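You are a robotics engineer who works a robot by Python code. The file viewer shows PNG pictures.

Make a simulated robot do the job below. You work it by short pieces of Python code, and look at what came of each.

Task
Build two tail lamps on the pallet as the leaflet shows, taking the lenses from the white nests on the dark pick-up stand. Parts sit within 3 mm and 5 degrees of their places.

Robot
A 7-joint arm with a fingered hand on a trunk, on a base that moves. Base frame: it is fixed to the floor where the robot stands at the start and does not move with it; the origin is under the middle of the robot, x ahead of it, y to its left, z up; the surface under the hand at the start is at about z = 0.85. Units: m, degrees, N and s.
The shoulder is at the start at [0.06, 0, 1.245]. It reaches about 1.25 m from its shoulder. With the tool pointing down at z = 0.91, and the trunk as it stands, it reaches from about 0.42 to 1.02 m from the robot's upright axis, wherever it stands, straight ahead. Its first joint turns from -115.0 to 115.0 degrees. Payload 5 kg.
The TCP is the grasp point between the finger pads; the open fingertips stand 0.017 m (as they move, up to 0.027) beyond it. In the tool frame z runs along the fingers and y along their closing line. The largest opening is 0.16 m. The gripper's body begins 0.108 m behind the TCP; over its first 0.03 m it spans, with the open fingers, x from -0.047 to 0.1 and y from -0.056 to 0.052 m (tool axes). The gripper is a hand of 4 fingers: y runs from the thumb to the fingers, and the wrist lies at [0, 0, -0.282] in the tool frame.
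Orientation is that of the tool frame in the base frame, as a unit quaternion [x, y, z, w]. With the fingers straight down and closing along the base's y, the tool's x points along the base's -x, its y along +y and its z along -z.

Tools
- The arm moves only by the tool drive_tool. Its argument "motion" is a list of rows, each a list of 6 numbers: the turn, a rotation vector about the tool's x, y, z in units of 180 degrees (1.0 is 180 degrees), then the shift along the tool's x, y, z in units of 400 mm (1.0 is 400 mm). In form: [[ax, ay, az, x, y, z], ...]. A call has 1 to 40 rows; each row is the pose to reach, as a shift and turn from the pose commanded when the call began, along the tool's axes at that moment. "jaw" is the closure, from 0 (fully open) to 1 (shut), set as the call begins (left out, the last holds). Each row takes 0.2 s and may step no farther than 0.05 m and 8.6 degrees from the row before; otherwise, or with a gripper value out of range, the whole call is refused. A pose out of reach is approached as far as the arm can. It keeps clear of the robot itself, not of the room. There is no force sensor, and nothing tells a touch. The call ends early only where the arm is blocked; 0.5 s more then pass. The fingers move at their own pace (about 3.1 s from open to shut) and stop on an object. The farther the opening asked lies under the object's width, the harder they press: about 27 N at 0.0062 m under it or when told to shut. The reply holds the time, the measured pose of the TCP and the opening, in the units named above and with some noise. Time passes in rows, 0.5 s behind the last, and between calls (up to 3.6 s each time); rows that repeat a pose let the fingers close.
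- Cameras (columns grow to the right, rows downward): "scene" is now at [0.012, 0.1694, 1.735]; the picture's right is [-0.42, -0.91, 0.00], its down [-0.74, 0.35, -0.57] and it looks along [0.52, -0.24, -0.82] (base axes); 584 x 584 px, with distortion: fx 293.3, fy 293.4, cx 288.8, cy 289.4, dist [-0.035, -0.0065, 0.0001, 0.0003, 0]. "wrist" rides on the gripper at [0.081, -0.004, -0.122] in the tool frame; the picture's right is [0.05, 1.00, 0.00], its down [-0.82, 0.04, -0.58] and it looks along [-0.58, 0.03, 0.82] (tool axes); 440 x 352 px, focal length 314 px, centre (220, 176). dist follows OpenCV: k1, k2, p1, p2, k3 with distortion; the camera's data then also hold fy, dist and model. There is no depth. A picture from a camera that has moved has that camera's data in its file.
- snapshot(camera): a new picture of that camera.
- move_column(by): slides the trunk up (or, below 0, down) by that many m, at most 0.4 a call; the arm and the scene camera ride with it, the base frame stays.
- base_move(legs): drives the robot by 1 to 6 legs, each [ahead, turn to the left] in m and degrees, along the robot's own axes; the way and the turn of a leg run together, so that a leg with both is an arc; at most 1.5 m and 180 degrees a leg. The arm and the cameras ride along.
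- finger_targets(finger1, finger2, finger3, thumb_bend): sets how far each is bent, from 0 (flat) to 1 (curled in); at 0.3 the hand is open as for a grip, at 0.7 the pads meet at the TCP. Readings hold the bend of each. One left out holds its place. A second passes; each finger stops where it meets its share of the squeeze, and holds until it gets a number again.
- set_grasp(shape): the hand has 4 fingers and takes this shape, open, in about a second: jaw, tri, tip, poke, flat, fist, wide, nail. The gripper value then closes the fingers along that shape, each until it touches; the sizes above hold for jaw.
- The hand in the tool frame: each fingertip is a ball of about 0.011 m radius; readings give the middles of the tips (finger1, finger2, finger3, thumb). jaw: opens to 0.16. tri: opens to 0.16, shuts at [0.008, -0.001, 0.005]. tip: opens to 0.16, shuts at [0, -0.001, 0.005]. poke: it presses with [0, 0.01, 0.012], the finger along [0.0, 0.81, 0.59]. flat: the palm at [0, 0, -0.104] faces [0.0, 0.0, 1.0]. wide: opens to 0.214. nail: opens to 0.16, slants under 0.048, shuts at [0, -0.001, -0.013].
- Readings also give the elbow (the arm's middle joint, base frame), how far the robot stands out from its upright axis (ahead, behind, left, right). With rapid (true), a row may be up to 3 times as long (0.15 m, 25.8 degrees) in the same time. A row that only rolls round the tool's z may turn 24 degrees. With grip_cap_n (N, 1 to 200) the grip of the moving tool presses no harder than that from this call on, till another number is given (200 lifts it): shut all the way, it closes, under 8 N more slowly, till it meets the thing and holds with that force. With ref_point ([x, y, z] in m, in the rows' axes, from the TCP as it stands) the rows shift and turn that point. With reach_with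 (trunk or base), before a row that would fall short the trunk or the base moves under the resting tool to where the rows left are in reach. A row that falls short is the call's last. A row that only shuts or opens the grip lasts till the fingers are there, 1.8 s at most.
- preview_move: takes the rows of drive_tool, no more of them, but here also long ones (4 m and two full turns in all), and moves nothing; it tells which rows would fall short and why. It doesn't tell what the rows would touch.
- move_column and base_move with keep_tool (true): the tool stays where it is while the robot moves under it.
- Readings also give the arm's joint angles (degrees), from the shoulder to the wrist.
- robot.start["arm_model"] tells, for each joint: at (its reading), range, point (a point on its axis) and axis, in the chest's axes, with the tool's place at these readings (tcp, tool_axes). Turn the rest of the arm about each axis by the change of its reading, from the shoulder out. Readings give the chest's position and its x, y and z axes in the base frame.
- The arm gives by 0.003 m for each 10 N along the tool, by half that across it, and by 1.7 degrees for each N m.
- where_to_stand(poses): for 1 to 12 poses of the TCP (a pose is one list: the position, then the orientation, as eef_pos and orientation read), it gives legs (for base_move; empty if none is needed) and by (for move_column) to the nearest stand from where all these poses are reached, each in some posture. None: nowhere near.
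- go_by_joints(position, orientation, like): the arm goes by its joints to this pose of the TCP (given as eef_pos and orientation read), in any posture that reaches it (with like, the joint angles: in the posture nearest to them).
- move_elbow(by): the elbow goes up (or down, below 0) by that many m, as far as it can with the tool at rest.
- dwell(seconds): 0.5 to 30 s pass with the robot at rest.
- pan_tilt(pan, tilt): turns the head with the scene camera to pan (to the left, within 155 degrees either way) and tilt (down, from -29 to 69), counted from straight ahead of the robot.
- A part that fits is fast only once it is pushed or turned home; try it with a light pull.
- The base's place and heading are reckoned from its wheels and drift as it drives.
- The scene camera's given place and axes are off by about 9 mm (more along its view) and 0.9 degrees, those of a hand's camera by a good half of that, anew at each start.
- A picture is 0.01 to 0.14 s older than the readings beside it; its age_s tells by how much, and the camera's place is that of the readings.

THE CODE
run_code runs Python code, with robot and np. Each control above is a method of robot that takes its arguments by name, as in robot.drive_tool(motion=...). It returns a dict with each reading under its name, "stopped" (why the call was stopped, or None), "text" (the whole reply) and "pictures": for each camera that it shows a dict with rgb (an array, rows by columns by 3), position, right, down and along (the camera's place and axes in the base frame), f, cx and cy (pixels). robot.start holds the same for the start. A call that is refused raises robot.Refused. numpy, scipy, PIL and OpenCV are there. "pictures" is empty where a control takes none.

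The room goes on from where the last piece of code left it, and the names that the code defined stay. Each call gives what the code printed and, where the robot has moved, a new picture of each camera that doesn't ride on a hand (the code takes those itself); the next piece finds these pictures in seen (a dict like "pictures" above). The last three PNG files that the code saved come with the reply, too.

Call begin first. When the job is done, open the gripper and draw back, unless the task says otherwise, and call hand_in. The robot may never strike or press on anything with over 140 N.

Request:
begin()

```text
The code runs in /workdir/runs/start0.
time_s: 0.0
eef_pos: [0.5597, -0.309, 1.1452]
orientation: [0.001, 1.0, 0.001, -0.001]
width: 0.16
shape: jaw
bend: [0.3, 0.3, 0.3, 0.3]
fingertips: [[0.0297, 0.0898, 0.0069], [-0.0005, 0.0903, 0.0069], [-0.0301, 0.09, 0.007], [0.0004, -0.0919, 0.004]]
joint angles: [54.3, 22.1, 27.4, 111.3, -13.1, 49.6, -110.1]
elbow: [0.2086, -0.1713, 1.692]
trunk travel left (down, up): [-0.6, 0.39]
robot x, y, heading: [0.0017, -0.0004, 0.2]
stands out: [0.624, 0.31, 0.35, 0.417]
chest position: [0.0004, -0.0001, 1.2438]
chest axes: [[1.0, 0.0, -0.0001], [0.0, 1.0, 0.0001], [0.0001, -0.0001, 1.0]]
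head pan, tilt: [-25.1, 55.1]
at 0 s; pictures: scene
```

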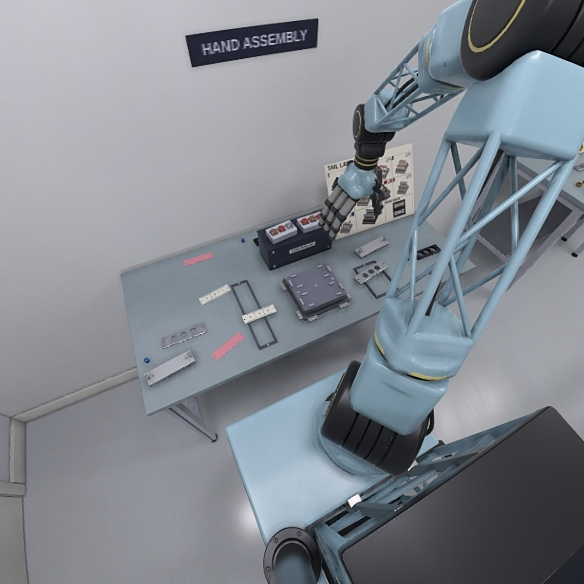

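```python
from PIL import Image
import json
print({k:v for k,v in robot.start.items() if k not in('pictures',)})
r=robot.snapshot(camera='wrist')
print(r.keys())
p=r['pictures']['wrist']
print({k:v for k,v in p.items() if k!='rgb'})
Image.fromarray(p['rgb']).resize((1320,1056),Image.LANCZOS).save('w.png')
s=robot.start['pictures']['scene']
print({k:v for k,v in s.items() if k!='rgb'})
Image.fromarray(s['rgb'][130:430,110:480]).resize((1480,1200),Image.LANCZOS).save('s.png')
```

```text
{'stopped': None, 'text': 'time_s: 0.0\neef_pos: [0.5597, -0.309, 1.1452]\norientation: [0.001, 1.0, 0.001, -0.001]\nwidth: 0.16\nshape: jaw\nbend: [0.3, 0.3, 0.3, 0.3]\nfingertips: [[0.0297, 0.0898, 0.0069], [-0.0005, 0.0903, 0.0069], [-0.0301, 0.09, 0.007], [0.0004, -0.0919, 0.004]]\njoint angles: [54.3, 22.1, 27.4, 111.3, -13.1, 49.6, -110.1]\nelbow: [0.2086, -0.1713, 1.692]\ntrunk travel left (down, up): [-0.6, 0.39]\nrobot x, y, heading: [0.0017, -0.0004, 0.2]\nstands out: [0.624, 0.31, 0.35, 0.417]\nchest position: [0.0004, -0.0001, 1.2438]\nchest axes: [[1.0, 0.0, -0.0001], [0.0, 1.0, 0.0001], [0.0001, -0.0001, 1.0]]\nhead pan, tilt: [-25.1, 55.1]', 'time_s': 0.0, 'eef_pos': [0.5597, -0.309, 1.1452], 'orientation': [0.001, 1.0, 0.001, -0.001], 'width': 0.16, 'shape': 'jaw', 'bend': [0.3, 0.3, 0.3, 0.3], 'fingertips': [[0.0297, 0.0898, 0.0069], [-0.0005, 0.0903, 0.0069], [-0.0301, 0.09, 0.007], [0.0004, -0.0919, 0.004]], 'joint angles': [54.3, 22.1, 27.4, 111.3, -13.1, 49.6, -110.1], 'elbow': [0.2086, -0.1713, 1.692], 'trunk travel left (down, up)': [-0.6, 0.39], 'robot x, y, heading': [0.0017, -0.0004, 0.2], 'stands out': [0.624, 0.31, 0.35, 0.417], 'chest position': [0.0004, -0.0001, 1.2438], 'chest axes': [[1.0, 0.0, -0.0001], [0.0, 1.0, 0.0001], [0.0001, -0.0001, 1.0]], 'head pan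, tilt': [-25.1, 55.1], 'arm_model': {'at': [54.26, 22.1, 27.37, 111.26, -13.07, 49.65, -110.08], 'range': [[-112.0, 112.0], [-18.0, 155.0], [-147.0, 147.0], [2.0, 147.0], [-164.0, 164.0], [-115.0, 115.0], [-172.0, 172.0]], 'point': [[0.0599, 0.0001, -0.0999], [0.0599, 0.0001, 0.0001], [0.0928, -0.0456, 0.1388], [0.2065, -0.1696, 0.4482], [0.3343, -0.2267, 0.3848], [0.5587, -0.3086, 0.182], [0.5587, -0.3086, 0.112]], 'axis': [[0.0001, -0.0001, -1.0], [0.8116, 0.5842, 0.0], [0.2197, -0.3053, 0.9266], [0.472, 0.8645, 0.1729], [0.716, -0.2615, -0.6473], [0.3434, 0.9392, 0.0005], [0.0004, 0.0004, -1.0]], 'slides': [False, False, False, False, False, False, False], 'tcp': [0.5588, -0.3085, -0.0997], 'tool_axes': [[-1.0, 0.0, -0.0004], [0.0, 1.0, 0.0004], [0.0004, 0.0004, -1.0]]}}
dict_keys(['stopped', 'text', 'taken', 'pictures'])
{'position': array([ 0.4767, -0.3132,  1.2676]), 'right': array([-4.950e-02,  9.988e-01, -2.000e-04]), 'down': array([0.816 , 0.0406, 0.5766]), 'along': array([ 0.5759,  0.0284, -0.8171]), 'f': 314.5, 'cx': 220.0, 'cy': 176.0, 'age_s': 0.026}
{'position': array([0.012 , 0.1694, 1.735 ]), 'right': array([-0.4239, -0.9057,  0.    ]), 'down': array([-0.7425,  0.3475, -0.5726]), 'along': array([ 0.5187, -0.2427, -0.8198]), 'f': 293.3, 'cx': 288.8, 'cy': 289.4, 'fy': 293.4, 'dist': array([-0.035 , -0.0065,  0.0001,  0.0003,  0.    ]), 'model': 'radial', 'age_s': 0.035}
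at 0 s; pictures: w.png, s.png
```

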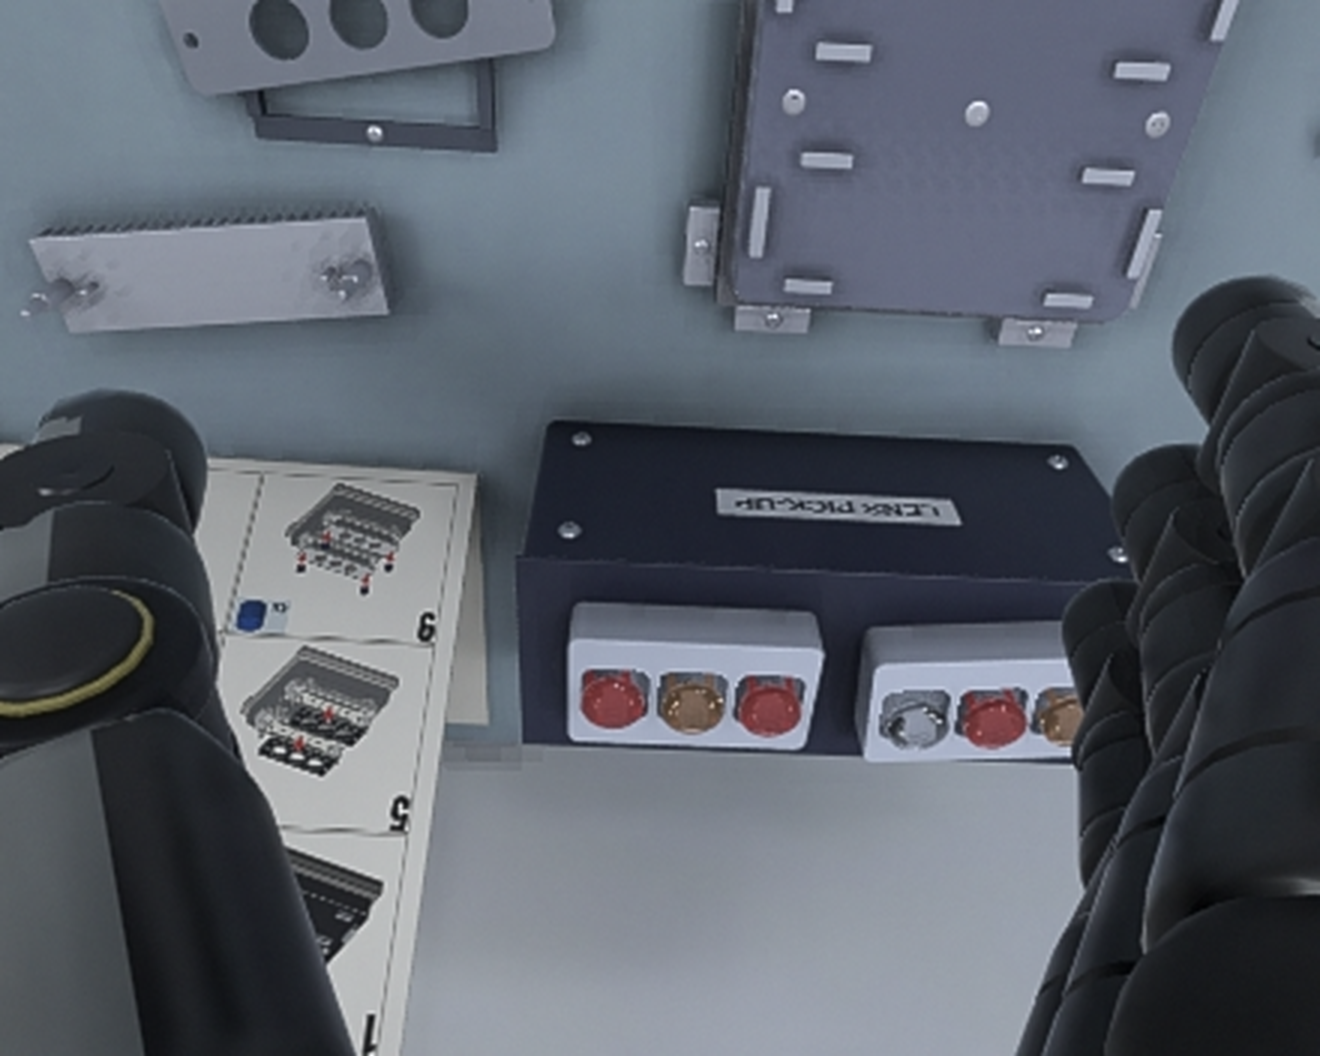

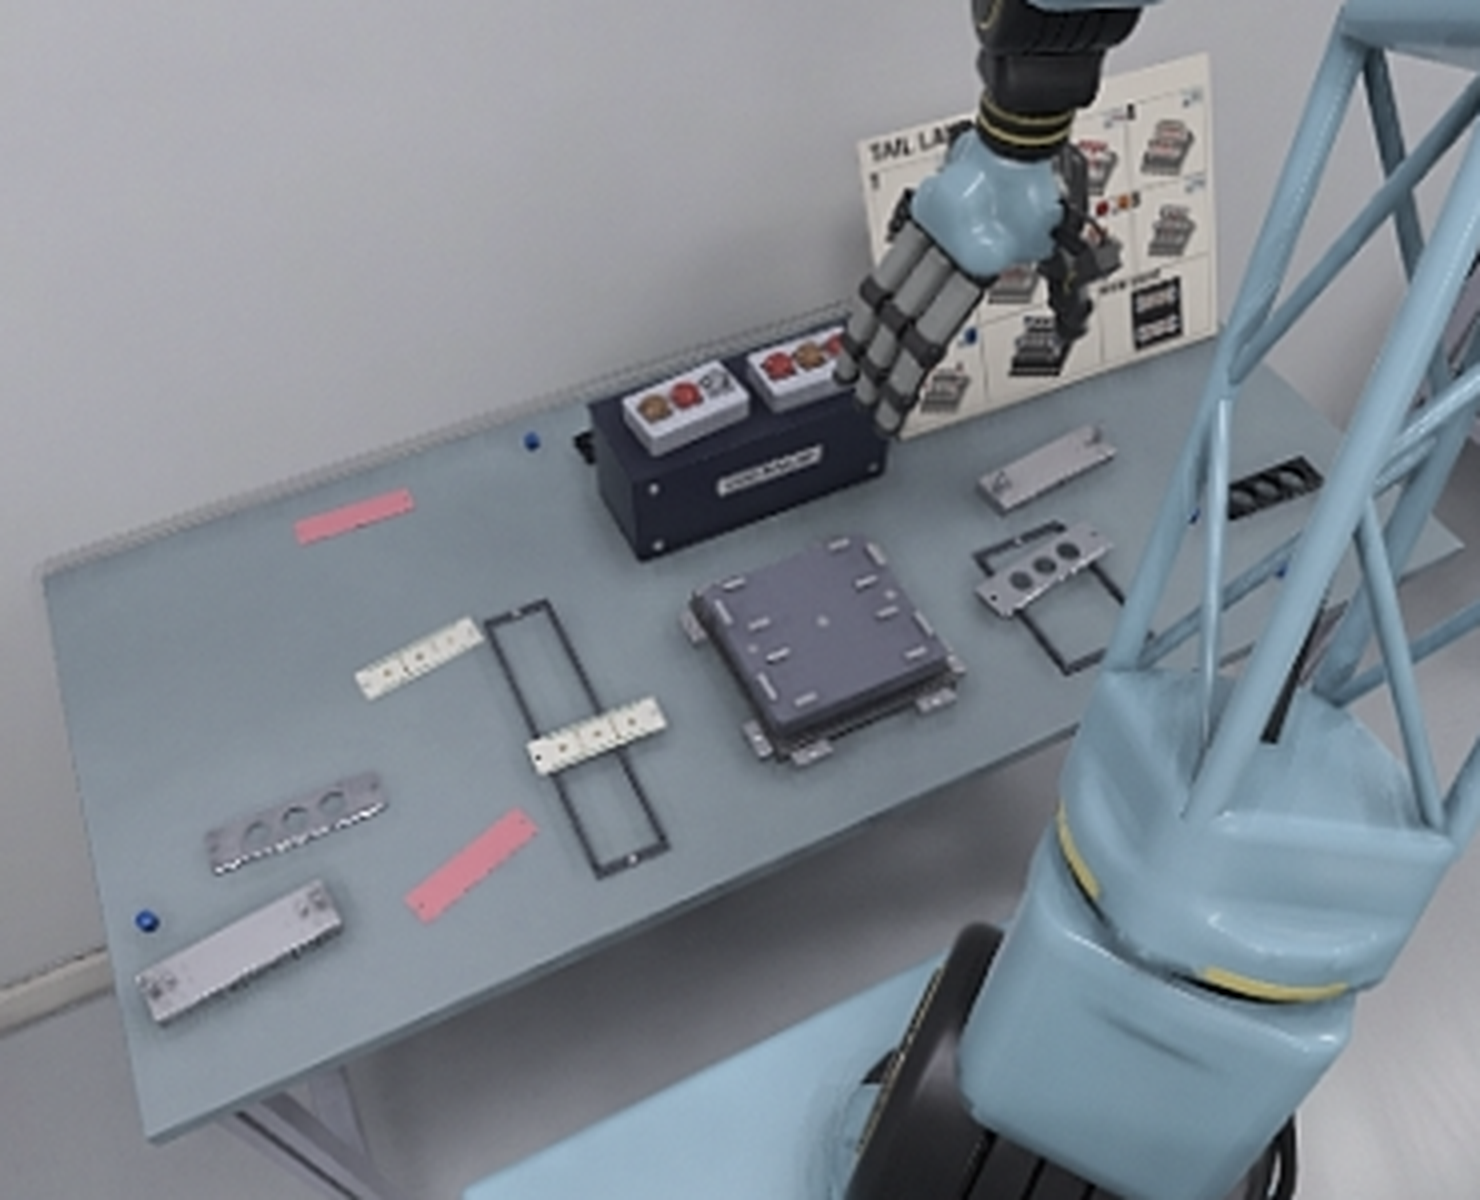

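```python
from scipy.spatial.transform import Rotation as Rot, Slerp
import cv2, pickle, time
S={'last':robot.start}
def upd(r):
    if 'eef_pos' in r: S['last']=r
    return r
def meas():
    r=S['last']; return np.array(r['eef_pos']), Rot.from_quat(r['orientation'])
S['cmd']=(np.array([0.5597,-0.309,1.1452]),Rot.from_quat([0,1,0,0]))
RD=Rot.from_quat([0,1,0,0])
def ori(yaw=0,pitch=0,roll=0):
    # yaw about base z; pitch>0: fingers tip toward ahead (+x); roll about base x
    return Rot.from_euler('z',yaw,degrees=True)*Rot.from_euler('y',-pitch,degrees=True)*Rot.from_euler('x',roll,degrees=True)*RD
def rows_to(p0,R0,wps,step=0.04,astep=7.5):
    rows=[];pa,Ra=p0,R0
    for (p,R) in wps:
        p=np.array(p,float)
        rv=(Ra.inv()*R).as_rotvec()
        n=max(1,int(np.ceil(np.linalg.norm(p-pa)/step-1e-6)),int(np.ceil(np.degrees(np.linalg.norm(rv))/astep-1e-6)))
        for i in range(1,n+1):
            pi=pa+(p-pa)*i/n; Ri=Ra*Rot.from_rotvec(rv*i/n)
            rows.append((pi,Ri))
        pa,Ra=p,R
    return rows
def enc(p0,R0,poses):
    return [list(map(float,np.r_[(R0.inv()*R).as_rotvec()/np.pi, R0.inv().apply(p-p0)/0.4])) for p,R in poses]
def brief(r):
    R=Rot.from_quat(r['orientation'])
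    e=(R*RD.inv()).as_euler('ZYX',degrees=True)
    return f"t={r['time_s']} pos={r['eef_pos']} yaw/pitch/roll={np.round([e[0],-e[1],e[2]],1).tolist()} w={r['width']} stopped={r['stopped']} j={r['joint angles']}"
def move(p=None,R=None,step=0.04,astep=7.5,hold=0,verbose=True,wps=None,**kw):
    p0,R0=S['cmd']
    if wps is None:
        wps=[(p0 if p is None else np.array(p,float), R0 if R is None else R)]
    poses=rows_to(p0,R0,wps,step,astep); poses+= [poses[-1]]*hold
    while poses:
        ch,poses=poses[:40],poses[40:]
        p0,R0=S['cmd']
        r=upd(robot.drive_tool(motion=enc(p0,R0,ch),**kw))
        S['cmd']=ch[-1]
        if r['stopped']:
            print('STOPPED',r['text']); S['cmd']=meas(); break
    if verbose: print(brief(r),'err mm',np.round((meas()[0]-S['cmd'][0])*1000,1))
    return r
def preview(p,R):
    p0,R0=S['cmd']
    return robot.preview_move(motion=enc(p0,R0,[(np.array(p,float),R)]))['text']
PICS={}
def snap(name,cam='wrist',scale=3,show=True):
    p=robot.snapshot(camera=cam)['pictures'][cam]
    p=dict(p); p['cam']=cam; p['tool']=meas(); p['cmd']=S['cmd']; p['reading']={k:v for k,v in S['last'].items() if k not in('pictures',)}
    PICS[name]=p
    if show:
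        im=Image.fromarray(p['rgb'])
        im.resize((im.width*scale,im.height*scale),Image.BICUBIC).save(name+'.png')
    return p
def ray(p,u,v):
    if 'dist' in p:
        K=np.array([[p['f'],0,p['cx']],[0,p.get('fy',p['f']),p['cy']],[0,0,1]])
        x,y=cv2.undistortPoints(np.array([[[u,v]]],float),K,np.array(p['dist']))[0,0]
    else: x,y=(u-p['cx'])/p['f'],(v-p['cy'])/p['f']
    d=p['along']+x*p['right']+y*p['down']; return d/np.linalg.norm(d)
def onz(p,u,v,z):
    d=ray(p,u,v); return p['position']+d*(z-p['position'][2])/d[2]
def proj(p,X):
    X=np.atleast_2d(X)-p['position']
    c=np.stack([X@p['right'],X@p['down'],X@p['along']],1)
    x,y=c[:,0]/c[:,2],c[:,1]/c[:,2]
    if 'dist' in p:
        k=p['dist']; r2=x*x+y*y; g=1+k[0]*r2+k[1]*r2*r2; x,y=x*g,y*g
    return np.stack([p['cx']+p['f']*x,p['cy']+p.get('fy',p['f'])*y],1)
s=robot.start['pictures']['scene']
def sp(u,v,z=0.85): return np.round(onz(s,110+u/4,130+v/4,z),3)
for n,(u,v) in dict(leafL=(905,440),leafR=(1218,335),pallet=(822,622),tabFL=(152,1135),tabBL=(45,578),tabFR=(1460,548),sinkL=(240,955),sinkR=(1045,470),pink1=(352,517),pink2=(470,865),pcb1=(420,657),pcb2=(597,737),carL=(295,820),carR=(1045,570),bez=(1275,490),nut1=(147,920),nut2=(532,440),stand1=(640,562),stand2=(885,478)).items(): print(n,sp(u,v))
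print(np.round(onz(p,478/3,475/3,0.85),3))
```

```text
leafL [ 0.716 -0.379  0.85 ]
leafR [ 0.709 -0.787  0.85 ]
pallet [ 0.546 -0.19   0.85 ]
tabFL [0.349 0.459 0.85 ]
tabBL [0.91  0.465 0.85 ]
tabFR [ 0.358 -0.805  0.85 ]
sinkL [0.456 0.371 0.85 ]
sinkR [ 0.618 -0.488  0.85 ]
pink1 [0.858 0.173 0.85 ]
pink2 [0.452 0.183 0.85 ]
pcb1 [0.667 0.16  0.85 ]
pcb2 [0.52  0.045 0.85 ]
carL [0.553 0.304 0.85 ]
carR [ 0.509 -0.413  0.85 ]
bez [ 0.496 -0.687  0.85 ]
nut1 [0.516 0.433 0.85 ]
nut2 [ 0.881 -0.026  0.85 ]
stand1 [ 0.683 -0.065  0.85 ]
stand2 [ 0.678 -0.333  0.85 ]
[ 0.742 -0.395  0.85 ]
at 0 s; pictures: none, as the robot has not moved
```

```python
def snap(name,cam='wrist',scale=3,show=True,flip=True):
    p=robot.snapshot(camera=cam)['pictures'][cam]
    p=dict(p); p['cam']=cam; p['tool']=meas(); p['cmd']=S['cmd']; p['reading']={k:v for k,v in S['last'].items() if k not in('pictures',)}
    PICS[name]=p
    if show:
        im=Image.fromarray(p['rgb'])
        if cam=='wrist' and flip: im=im.rotate(180)
        im.resize((im.width*scale,im.height*scale),Image.BICUBIC).save(name+'.png')
    return p
print(preview([0.56,-0.58,1.10],ori(0,25)))
move([0.56,-0.58,1.10],ori(0,25))
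snap('leaf0')
```

```text
every row is in reach
fingertips at the last pose, as now bent (base frame): [[0.535, -0.49, 1.081], [0.562, -0.49, 1.094], [0.589, -0.49, 1.106], [0.561, -0.672, 1.096]]
t=1.9 pos=[0.5597, -0.5818, 1.0993] yaw/pitch/roll=[0.2, 25.1, 0.3] w=0.16 stopped=None j=[82.1, 40.3, 35.8, 96.4, -2.6, 34.7, -144.3] err mm [-0.3 -1.8 -0.7]
at 2 s; pictures: scene, leaf0.png
```

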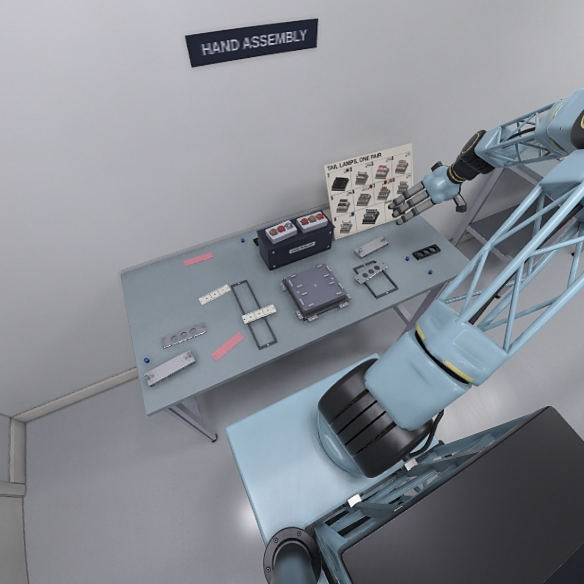

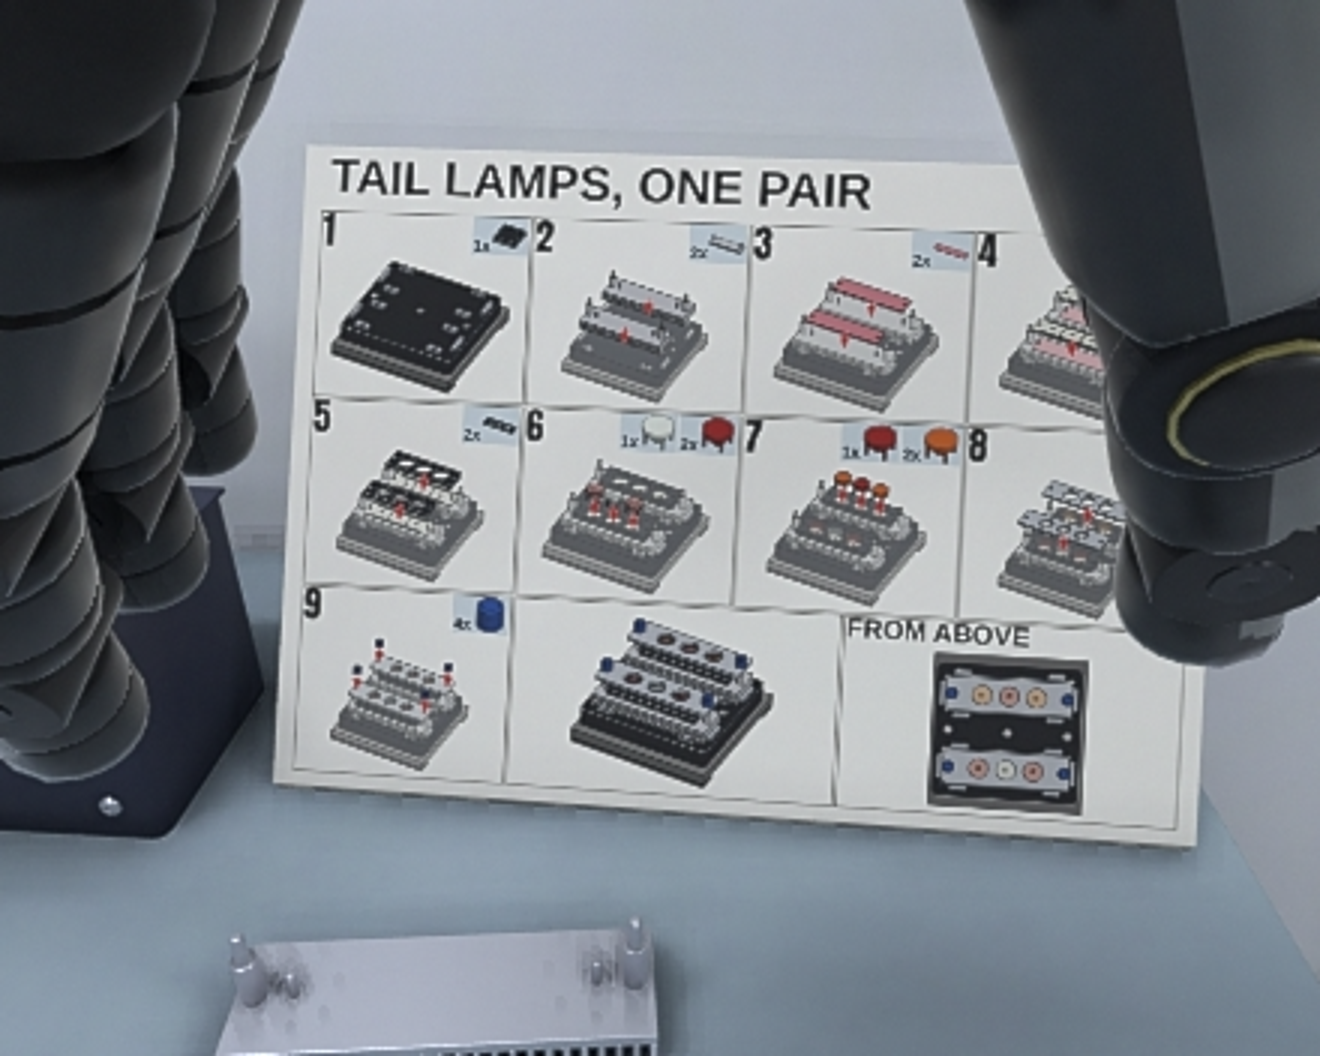

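```python
def fp(X,Y,s=3): return 440-X/s,352-Y/s
p=PICS['leaf0']
BL=onz(p,*fp(275,783),0.853); BR=onz(p,*fp(1196,846),0.853); print(BL,BR,np.linalg.norm(BL-BR))
def tri(obs):
    A=np.zeros((3,3));b=np.zeros(3)
    for p,u,v in obs:
        d=ray(p,u,v);M=np.eye(3)-np.outer(d,d);A+=M;b+=M@p['position']
    X=np.linalg.solve(A,b)
    return X,[np.round(proj(p,X)[0]-[u,v],1).tolist() for p,u,v in obs]
print(tri([(p,*fp(306,146)),(s,110+858/4,130+142/4)]))
```

```text
[ 0.74605538 -0.39849543  0.853     ] [ 0.73667558 -0.81340893  0.853     ] 0.41501950725451725
(array([ 0.88924522, -0.39568271,  1.10048659]), [[3.4, -7.1], [0.9, -2.9]])
at 2 s; pictures: none, as the robot has not moved
```

```python
n=np.array([-0.89,0,0.45])
def leafpt(y,h): return np.array([0.742,y,0.853])+h*np.array([0.45,0,0.89])
Rl=ori(0,25)
for i,(y,h) in enumerate([(-0.52,0.20),(-0.70,0.20),(-0.70,0.10)]):
    move(leafpt(y,h)+n*0.085,Rl,step=0.03)
    snap(f'leaf{i+1}')
```

```text
t=3.9 pos=[0.7536, -0.5185, 1.0694] yaw/pitch/roll=[-0.1, 25.1, 0.0] w=0.16 stopped=None j=[60.0, 48.1, 28.8, 82.5, -7.1, 34.4, -128.2] err mm [-2.7  1.5  0.2]
t=5.6 pos=[0.7565, -0.6958, 1.0695] yaw/pitch/roll=[0.2, 25.1, 0.3] w=0.16 stopped=None j=[62.0, 64.0, 29.7, 49.3, -8.4, 53.9, -137.9] err mm [0.1 4.2 0.3]
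t=6.8 pos=[0.7112, -0.6979, 0.9805] yaw/pitch/roll=[0.1, 25.2, 0.1] w=0.16 stopped=None j=[66.5, 65.5, 30.0, 59.2, -8.9, 44.0, -141.1] err mm [-0.1  2.1  0.3]
at 7 s; pictures: scene, leaf1.png, leaf2.png, leaf3.png
```

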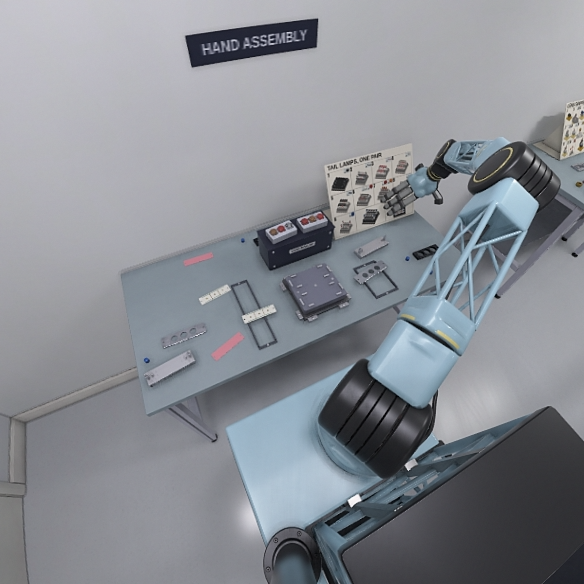

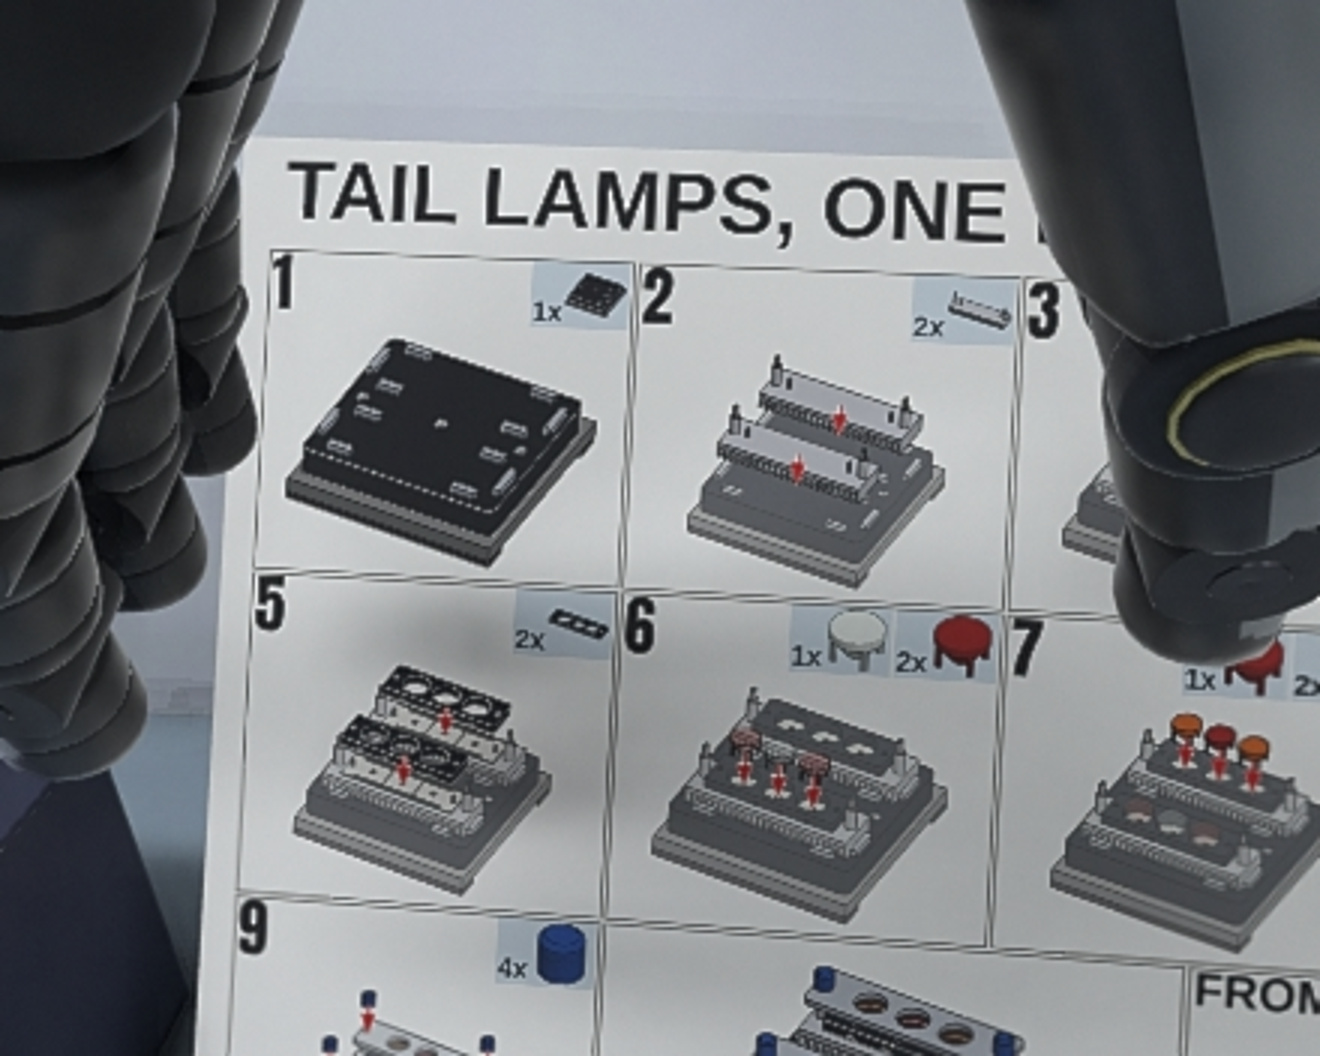

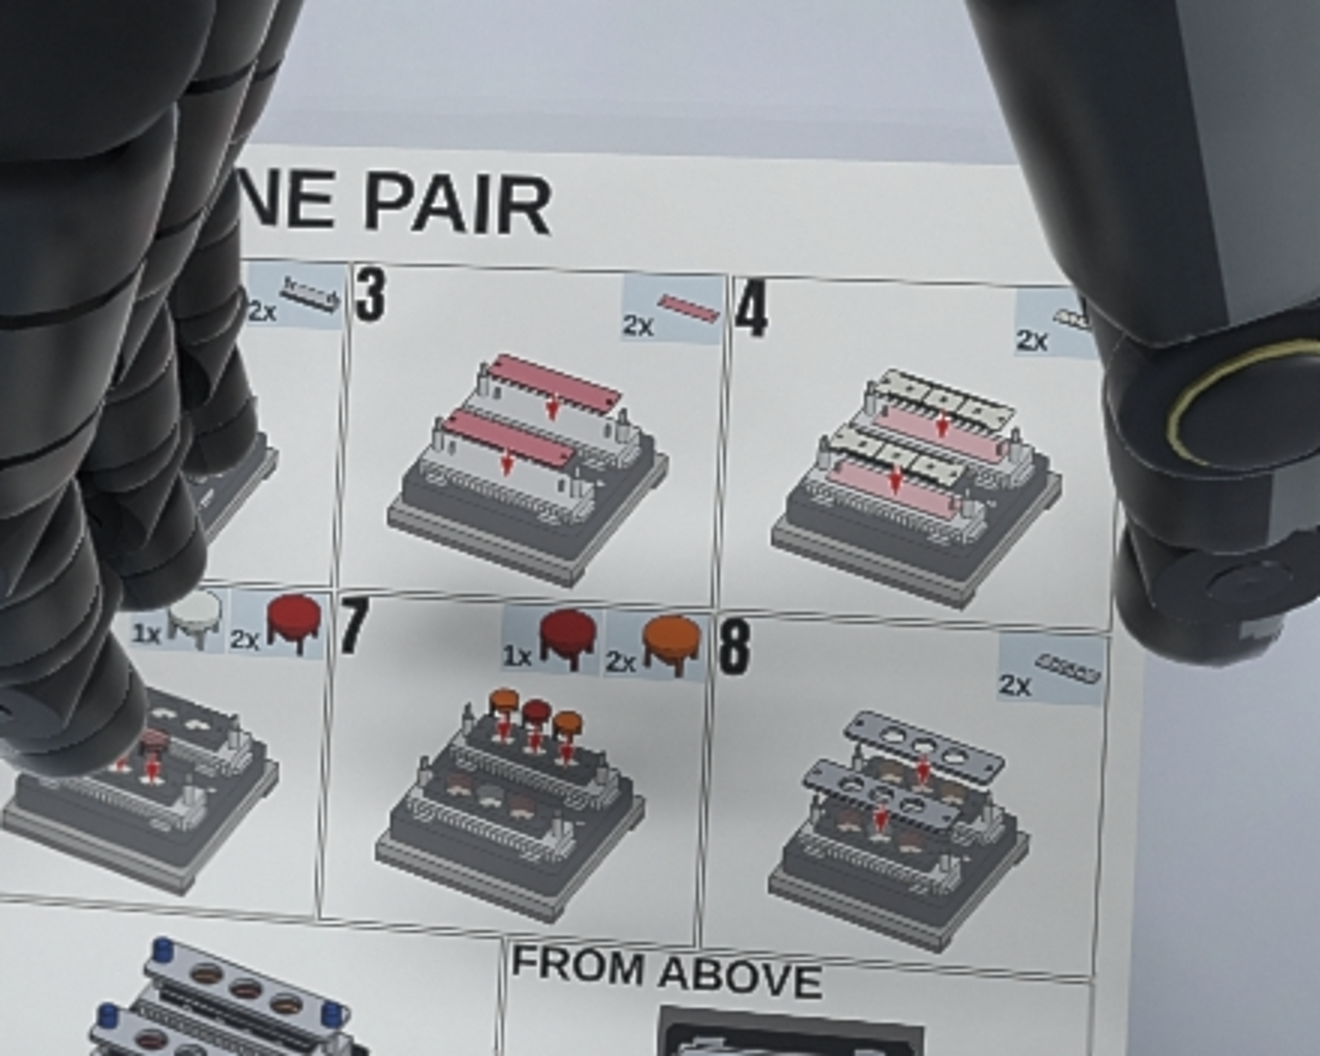

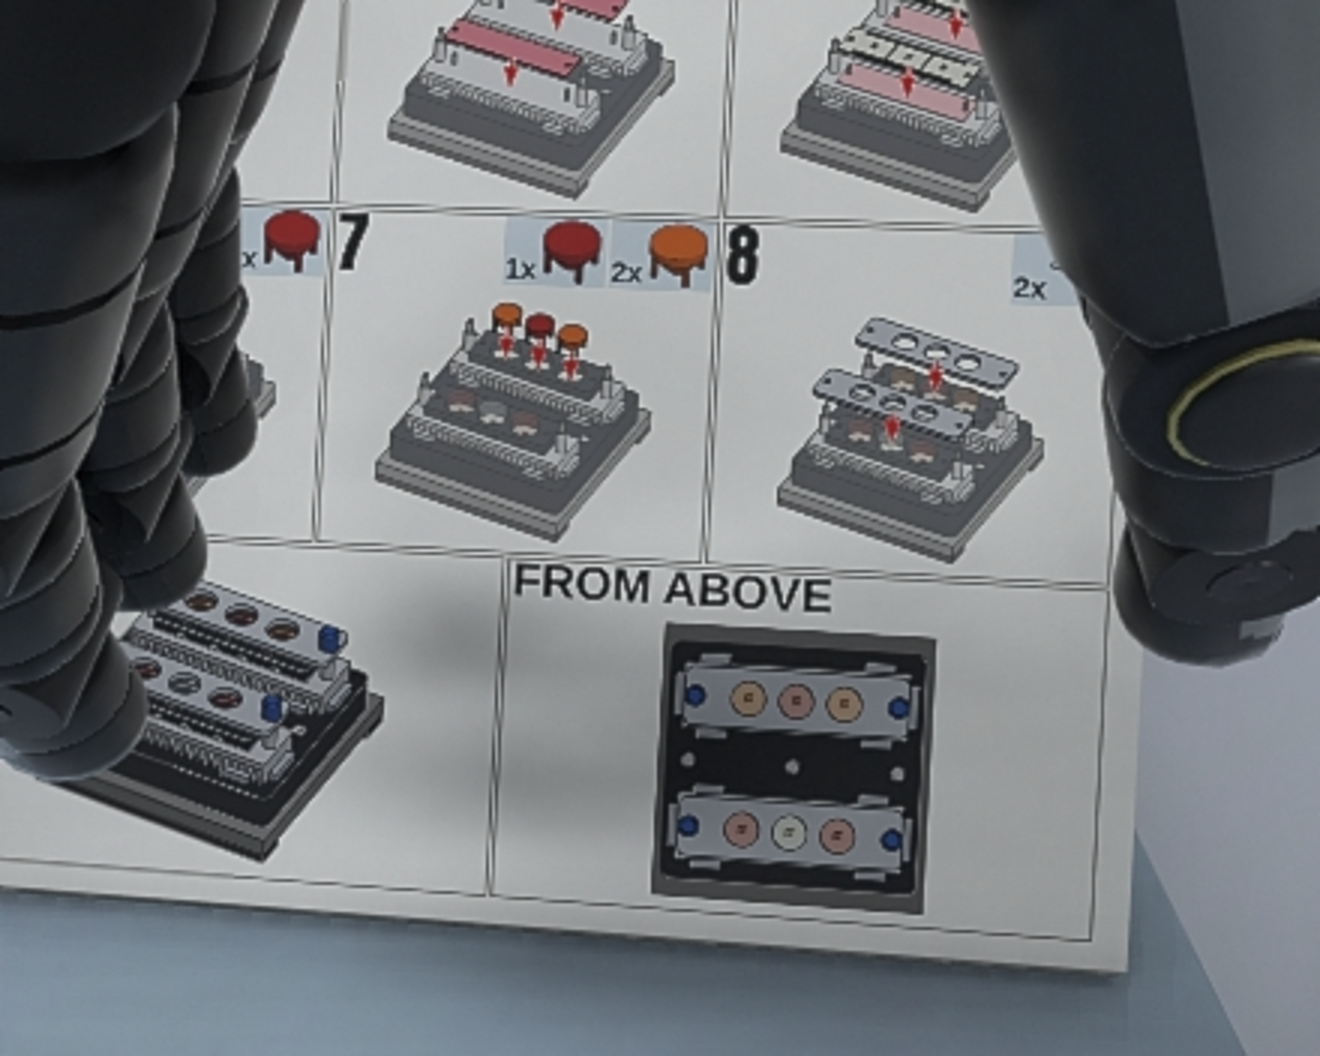

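```python
move(leafpt(-0.55,0.11)+n*0.09,Rl,step=0.03); snap('leaf4')
move([0.56,-0.60,1.08],Rl)
move([0.46,-0.66,1.06],ori(0,-20),hold=2); snap('sv1')
move([0.48,-0.44,1.06],ori(0,-20),hold=2); snap('sv2')
```

```text
t=8.4 pos=[0.7095, -0.548, 0.9926] yaw/pitch/roll=[0.0, 25.2, -0.1] w=0.16 stopped=None j=[64.0, 52.3, 28.2, 86.0, -6.8, 28.1, -133.8] err mm [-1.9  2.   1.2]
t=9.8 pos=[0.5597, -0.5988, 1.0794] yaw/pitch/roll=[0.1, 25.2, -0.0] w=0.16 stopped=None j=[82.6, 43.1, 36.3, 94.8, -5.0, 33.9, -143.8] err mm [-0.3  1.2 -0.6]
t=11.7 pos=[0.4605, -0.6583, 1.0583] yaw/pitch/roll=[-0.1, -19.9, 0.1] w=0.16 stopped=None j=[59.6, 50.7, 11.7, 71.9, -25.6, 73.1, -130.2] err mm [ 0.5  1.7 -1.7]
t=13.5 pos=[0.4815, -0.4432, 1.0617] yaw/pitch/roll=[-0.1, -20.0, -0.0] w=0.16 stopped=None j=[50.7, 36.6, 13.9, 99.6, -23.2, 62.8, -114.3] err mm [ 1.5 -3.2  1.7]
at 14 s; pictures: scene, leaf4.png, sv1.png, sv2.png
```

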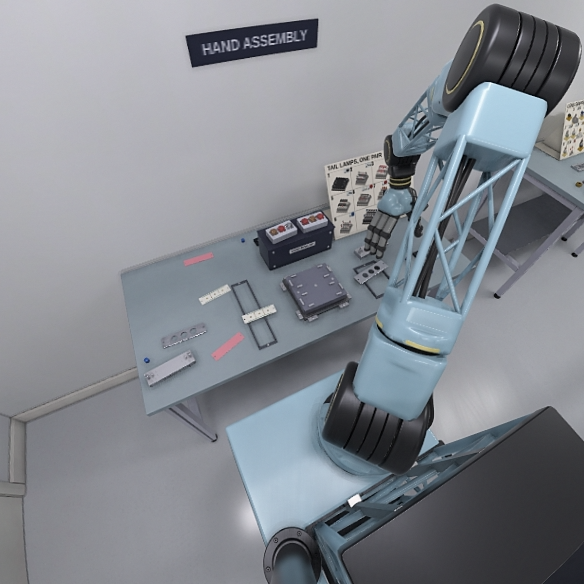

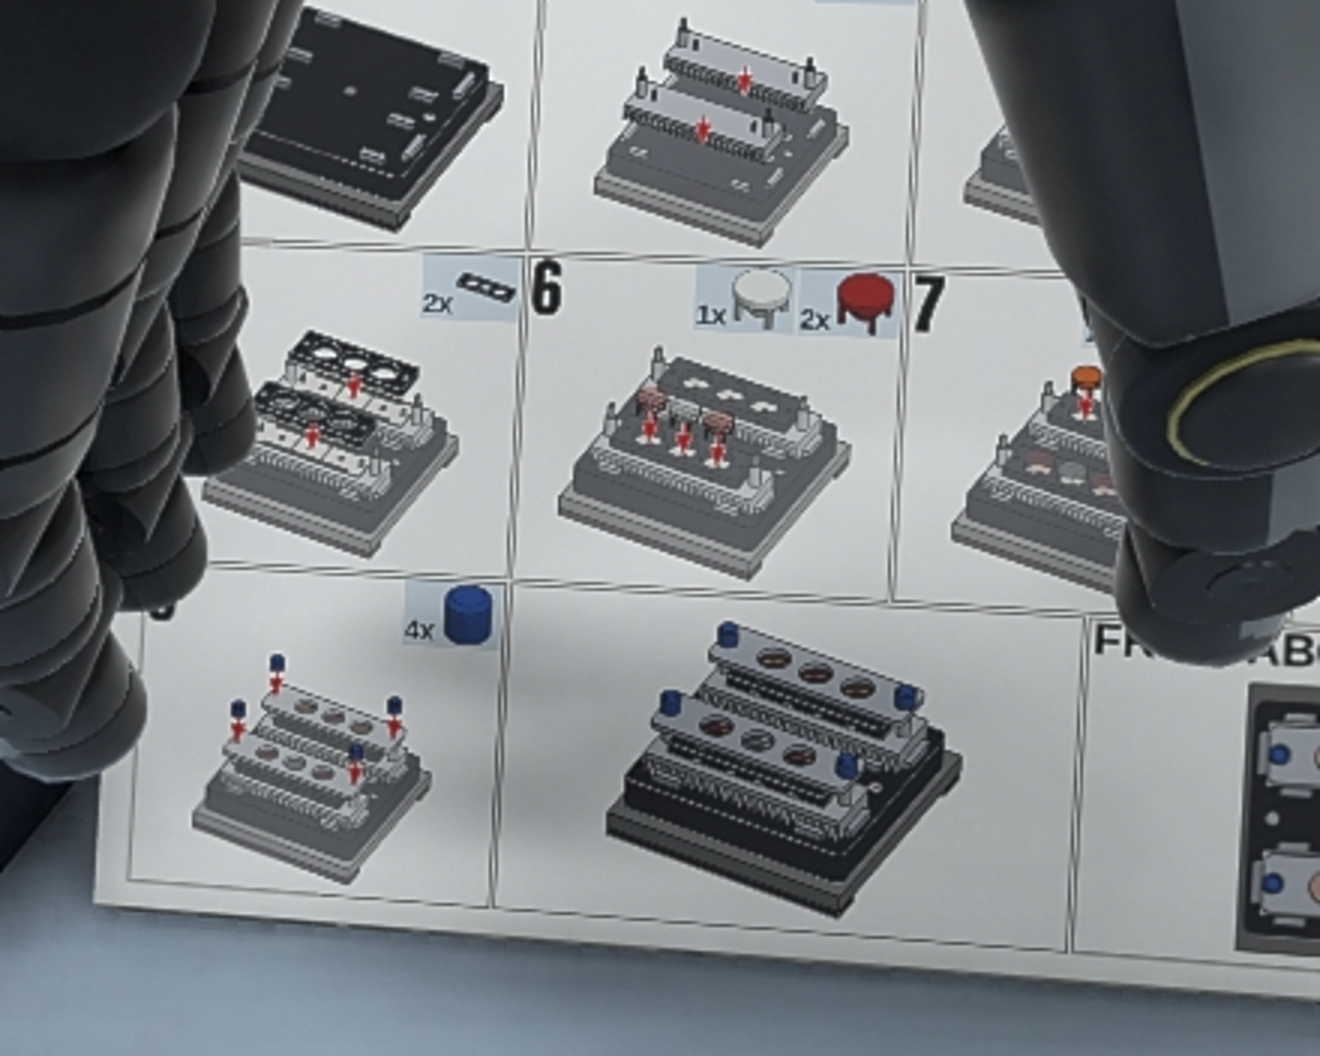

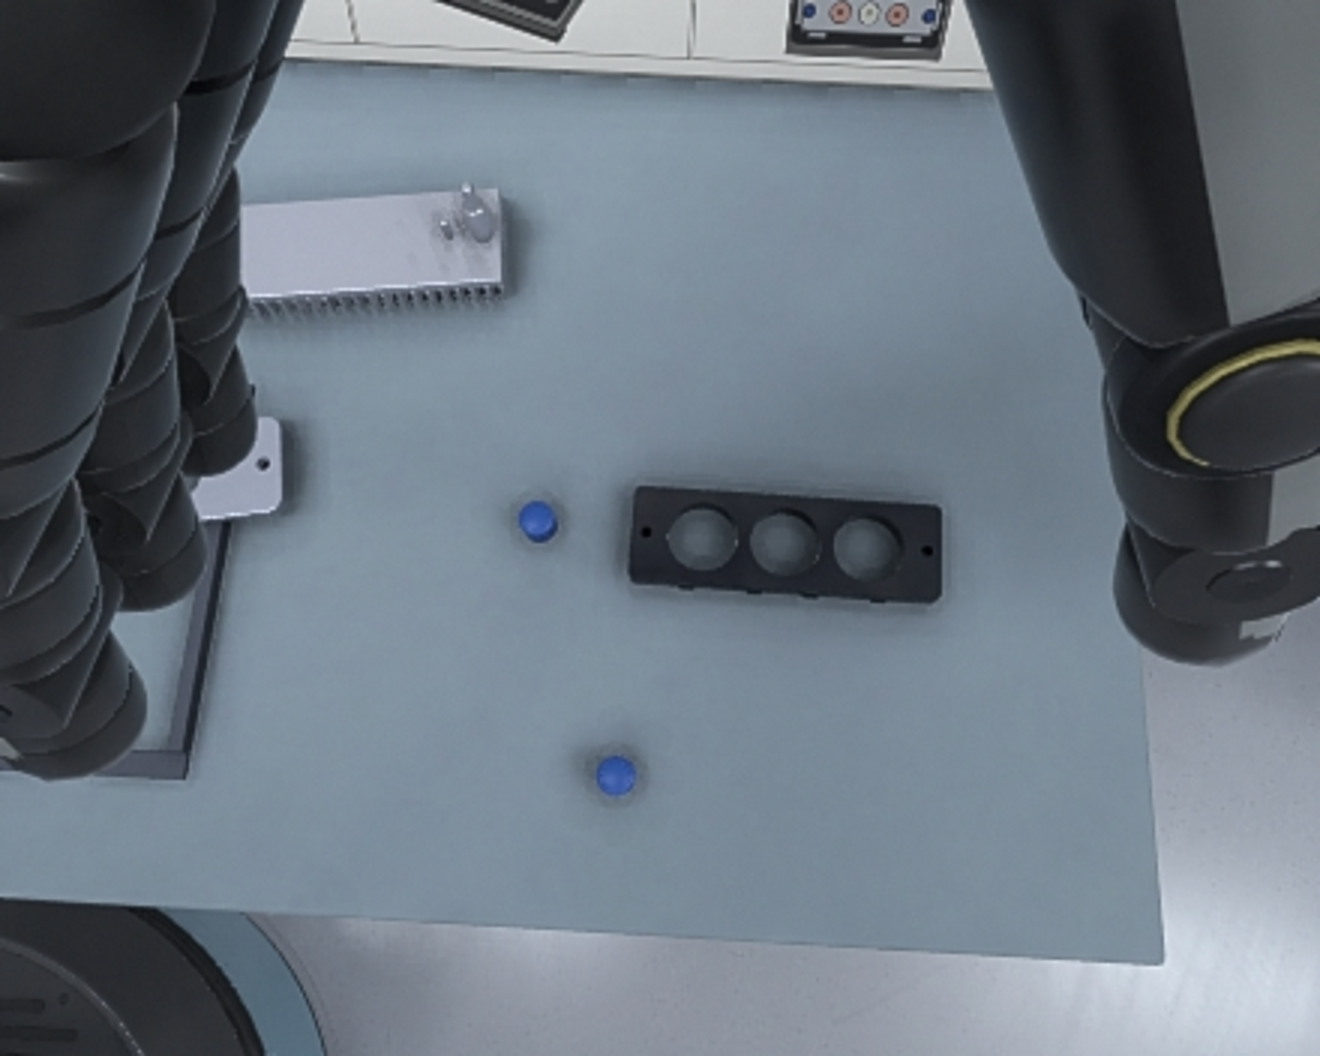

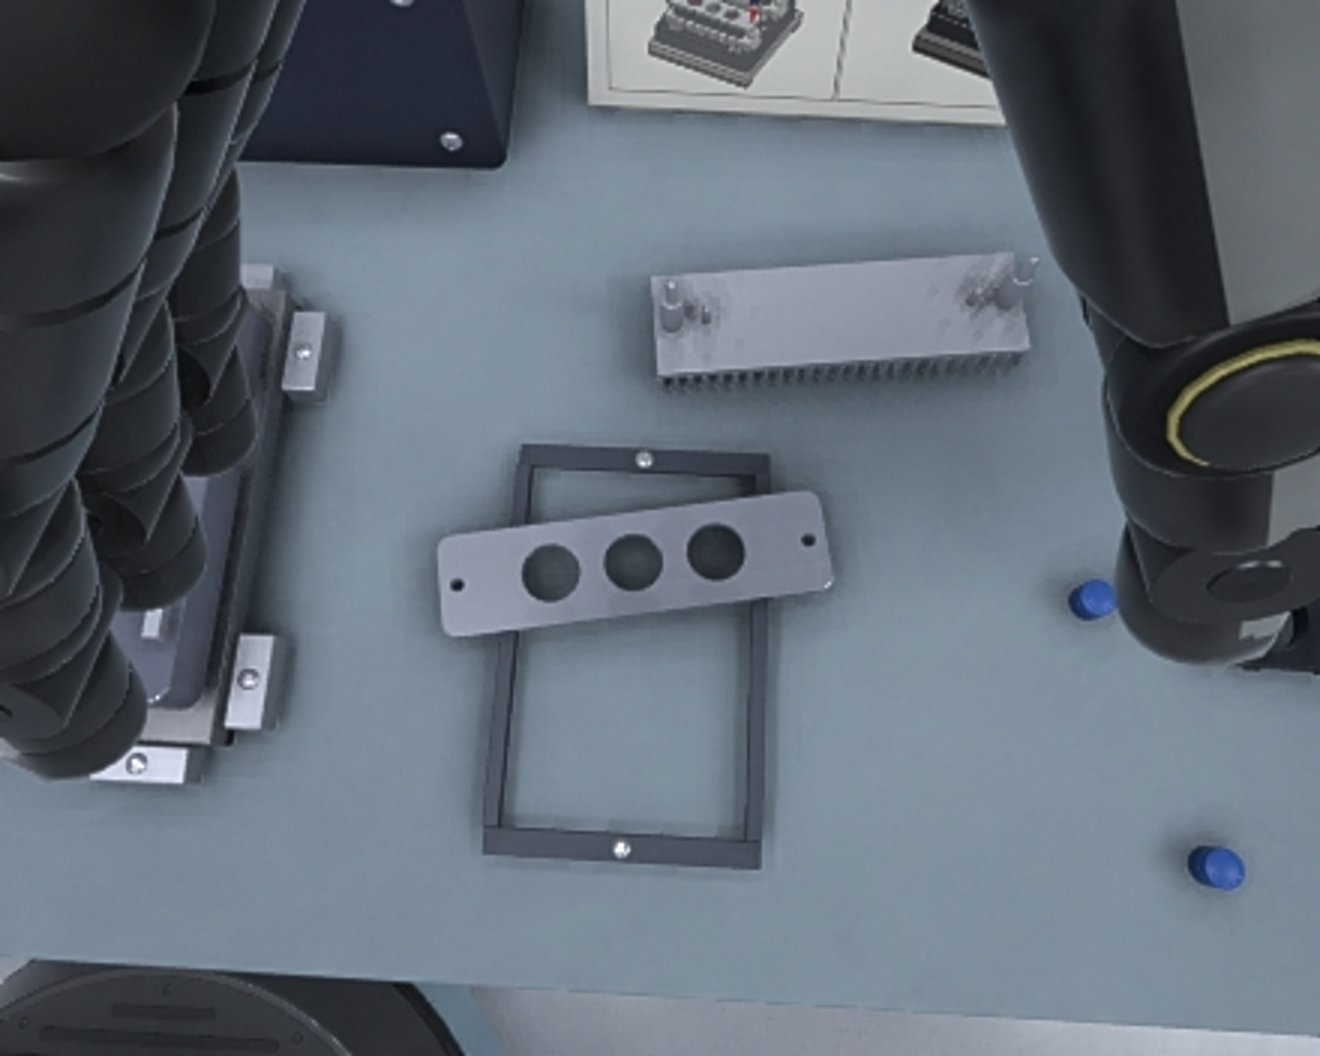

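```python
move([0.50,-0.20,1.08],ori(0,-20),hold=2); snap('sv3')
move([0.52,0.08,1.08],ori(0,-20),hold=2); snap('sv4')
move([0.48,0.32,1.08],ori(0,-20),hold=2); snap('sv5')
```

```text
t=15.4 pos=[0.5006, -0.1998, 1.0773] yaw/pitch/roll=[-0.1, -20.0, -0.1] w=0.16 stopped=None j=[37.5, 26.8, 20.9, 116.4, -17.7, 59.2, -95.1] err mm [ 0.6  0.2 -2.7]
t=17.6 pos=[0.5187, 0.0787, 1.0808] yaw/pitch/roll=[-0.1, -20.0, -0.0] w=0.16 stopped=None j=[15.9, 26.9, 29.1, 117.8, -9.9, 58.6, -70.5] err mm [-1.3 -1.3  0.8]
t=19.5 pos=[0.4803, 0.3191, 1.0814] yaw/pitch/roll=[-0.1, -20.0, -0.0] w=0.16 stopped=None j=[-5.1, 32.1, 33.8, 111.0, -6.3, 58.1, -48.6] err mm [ 0.3 -0.9  1.4]
at 19 s; pictures: scene, sv3.png, sv4.png, sv5.png
```

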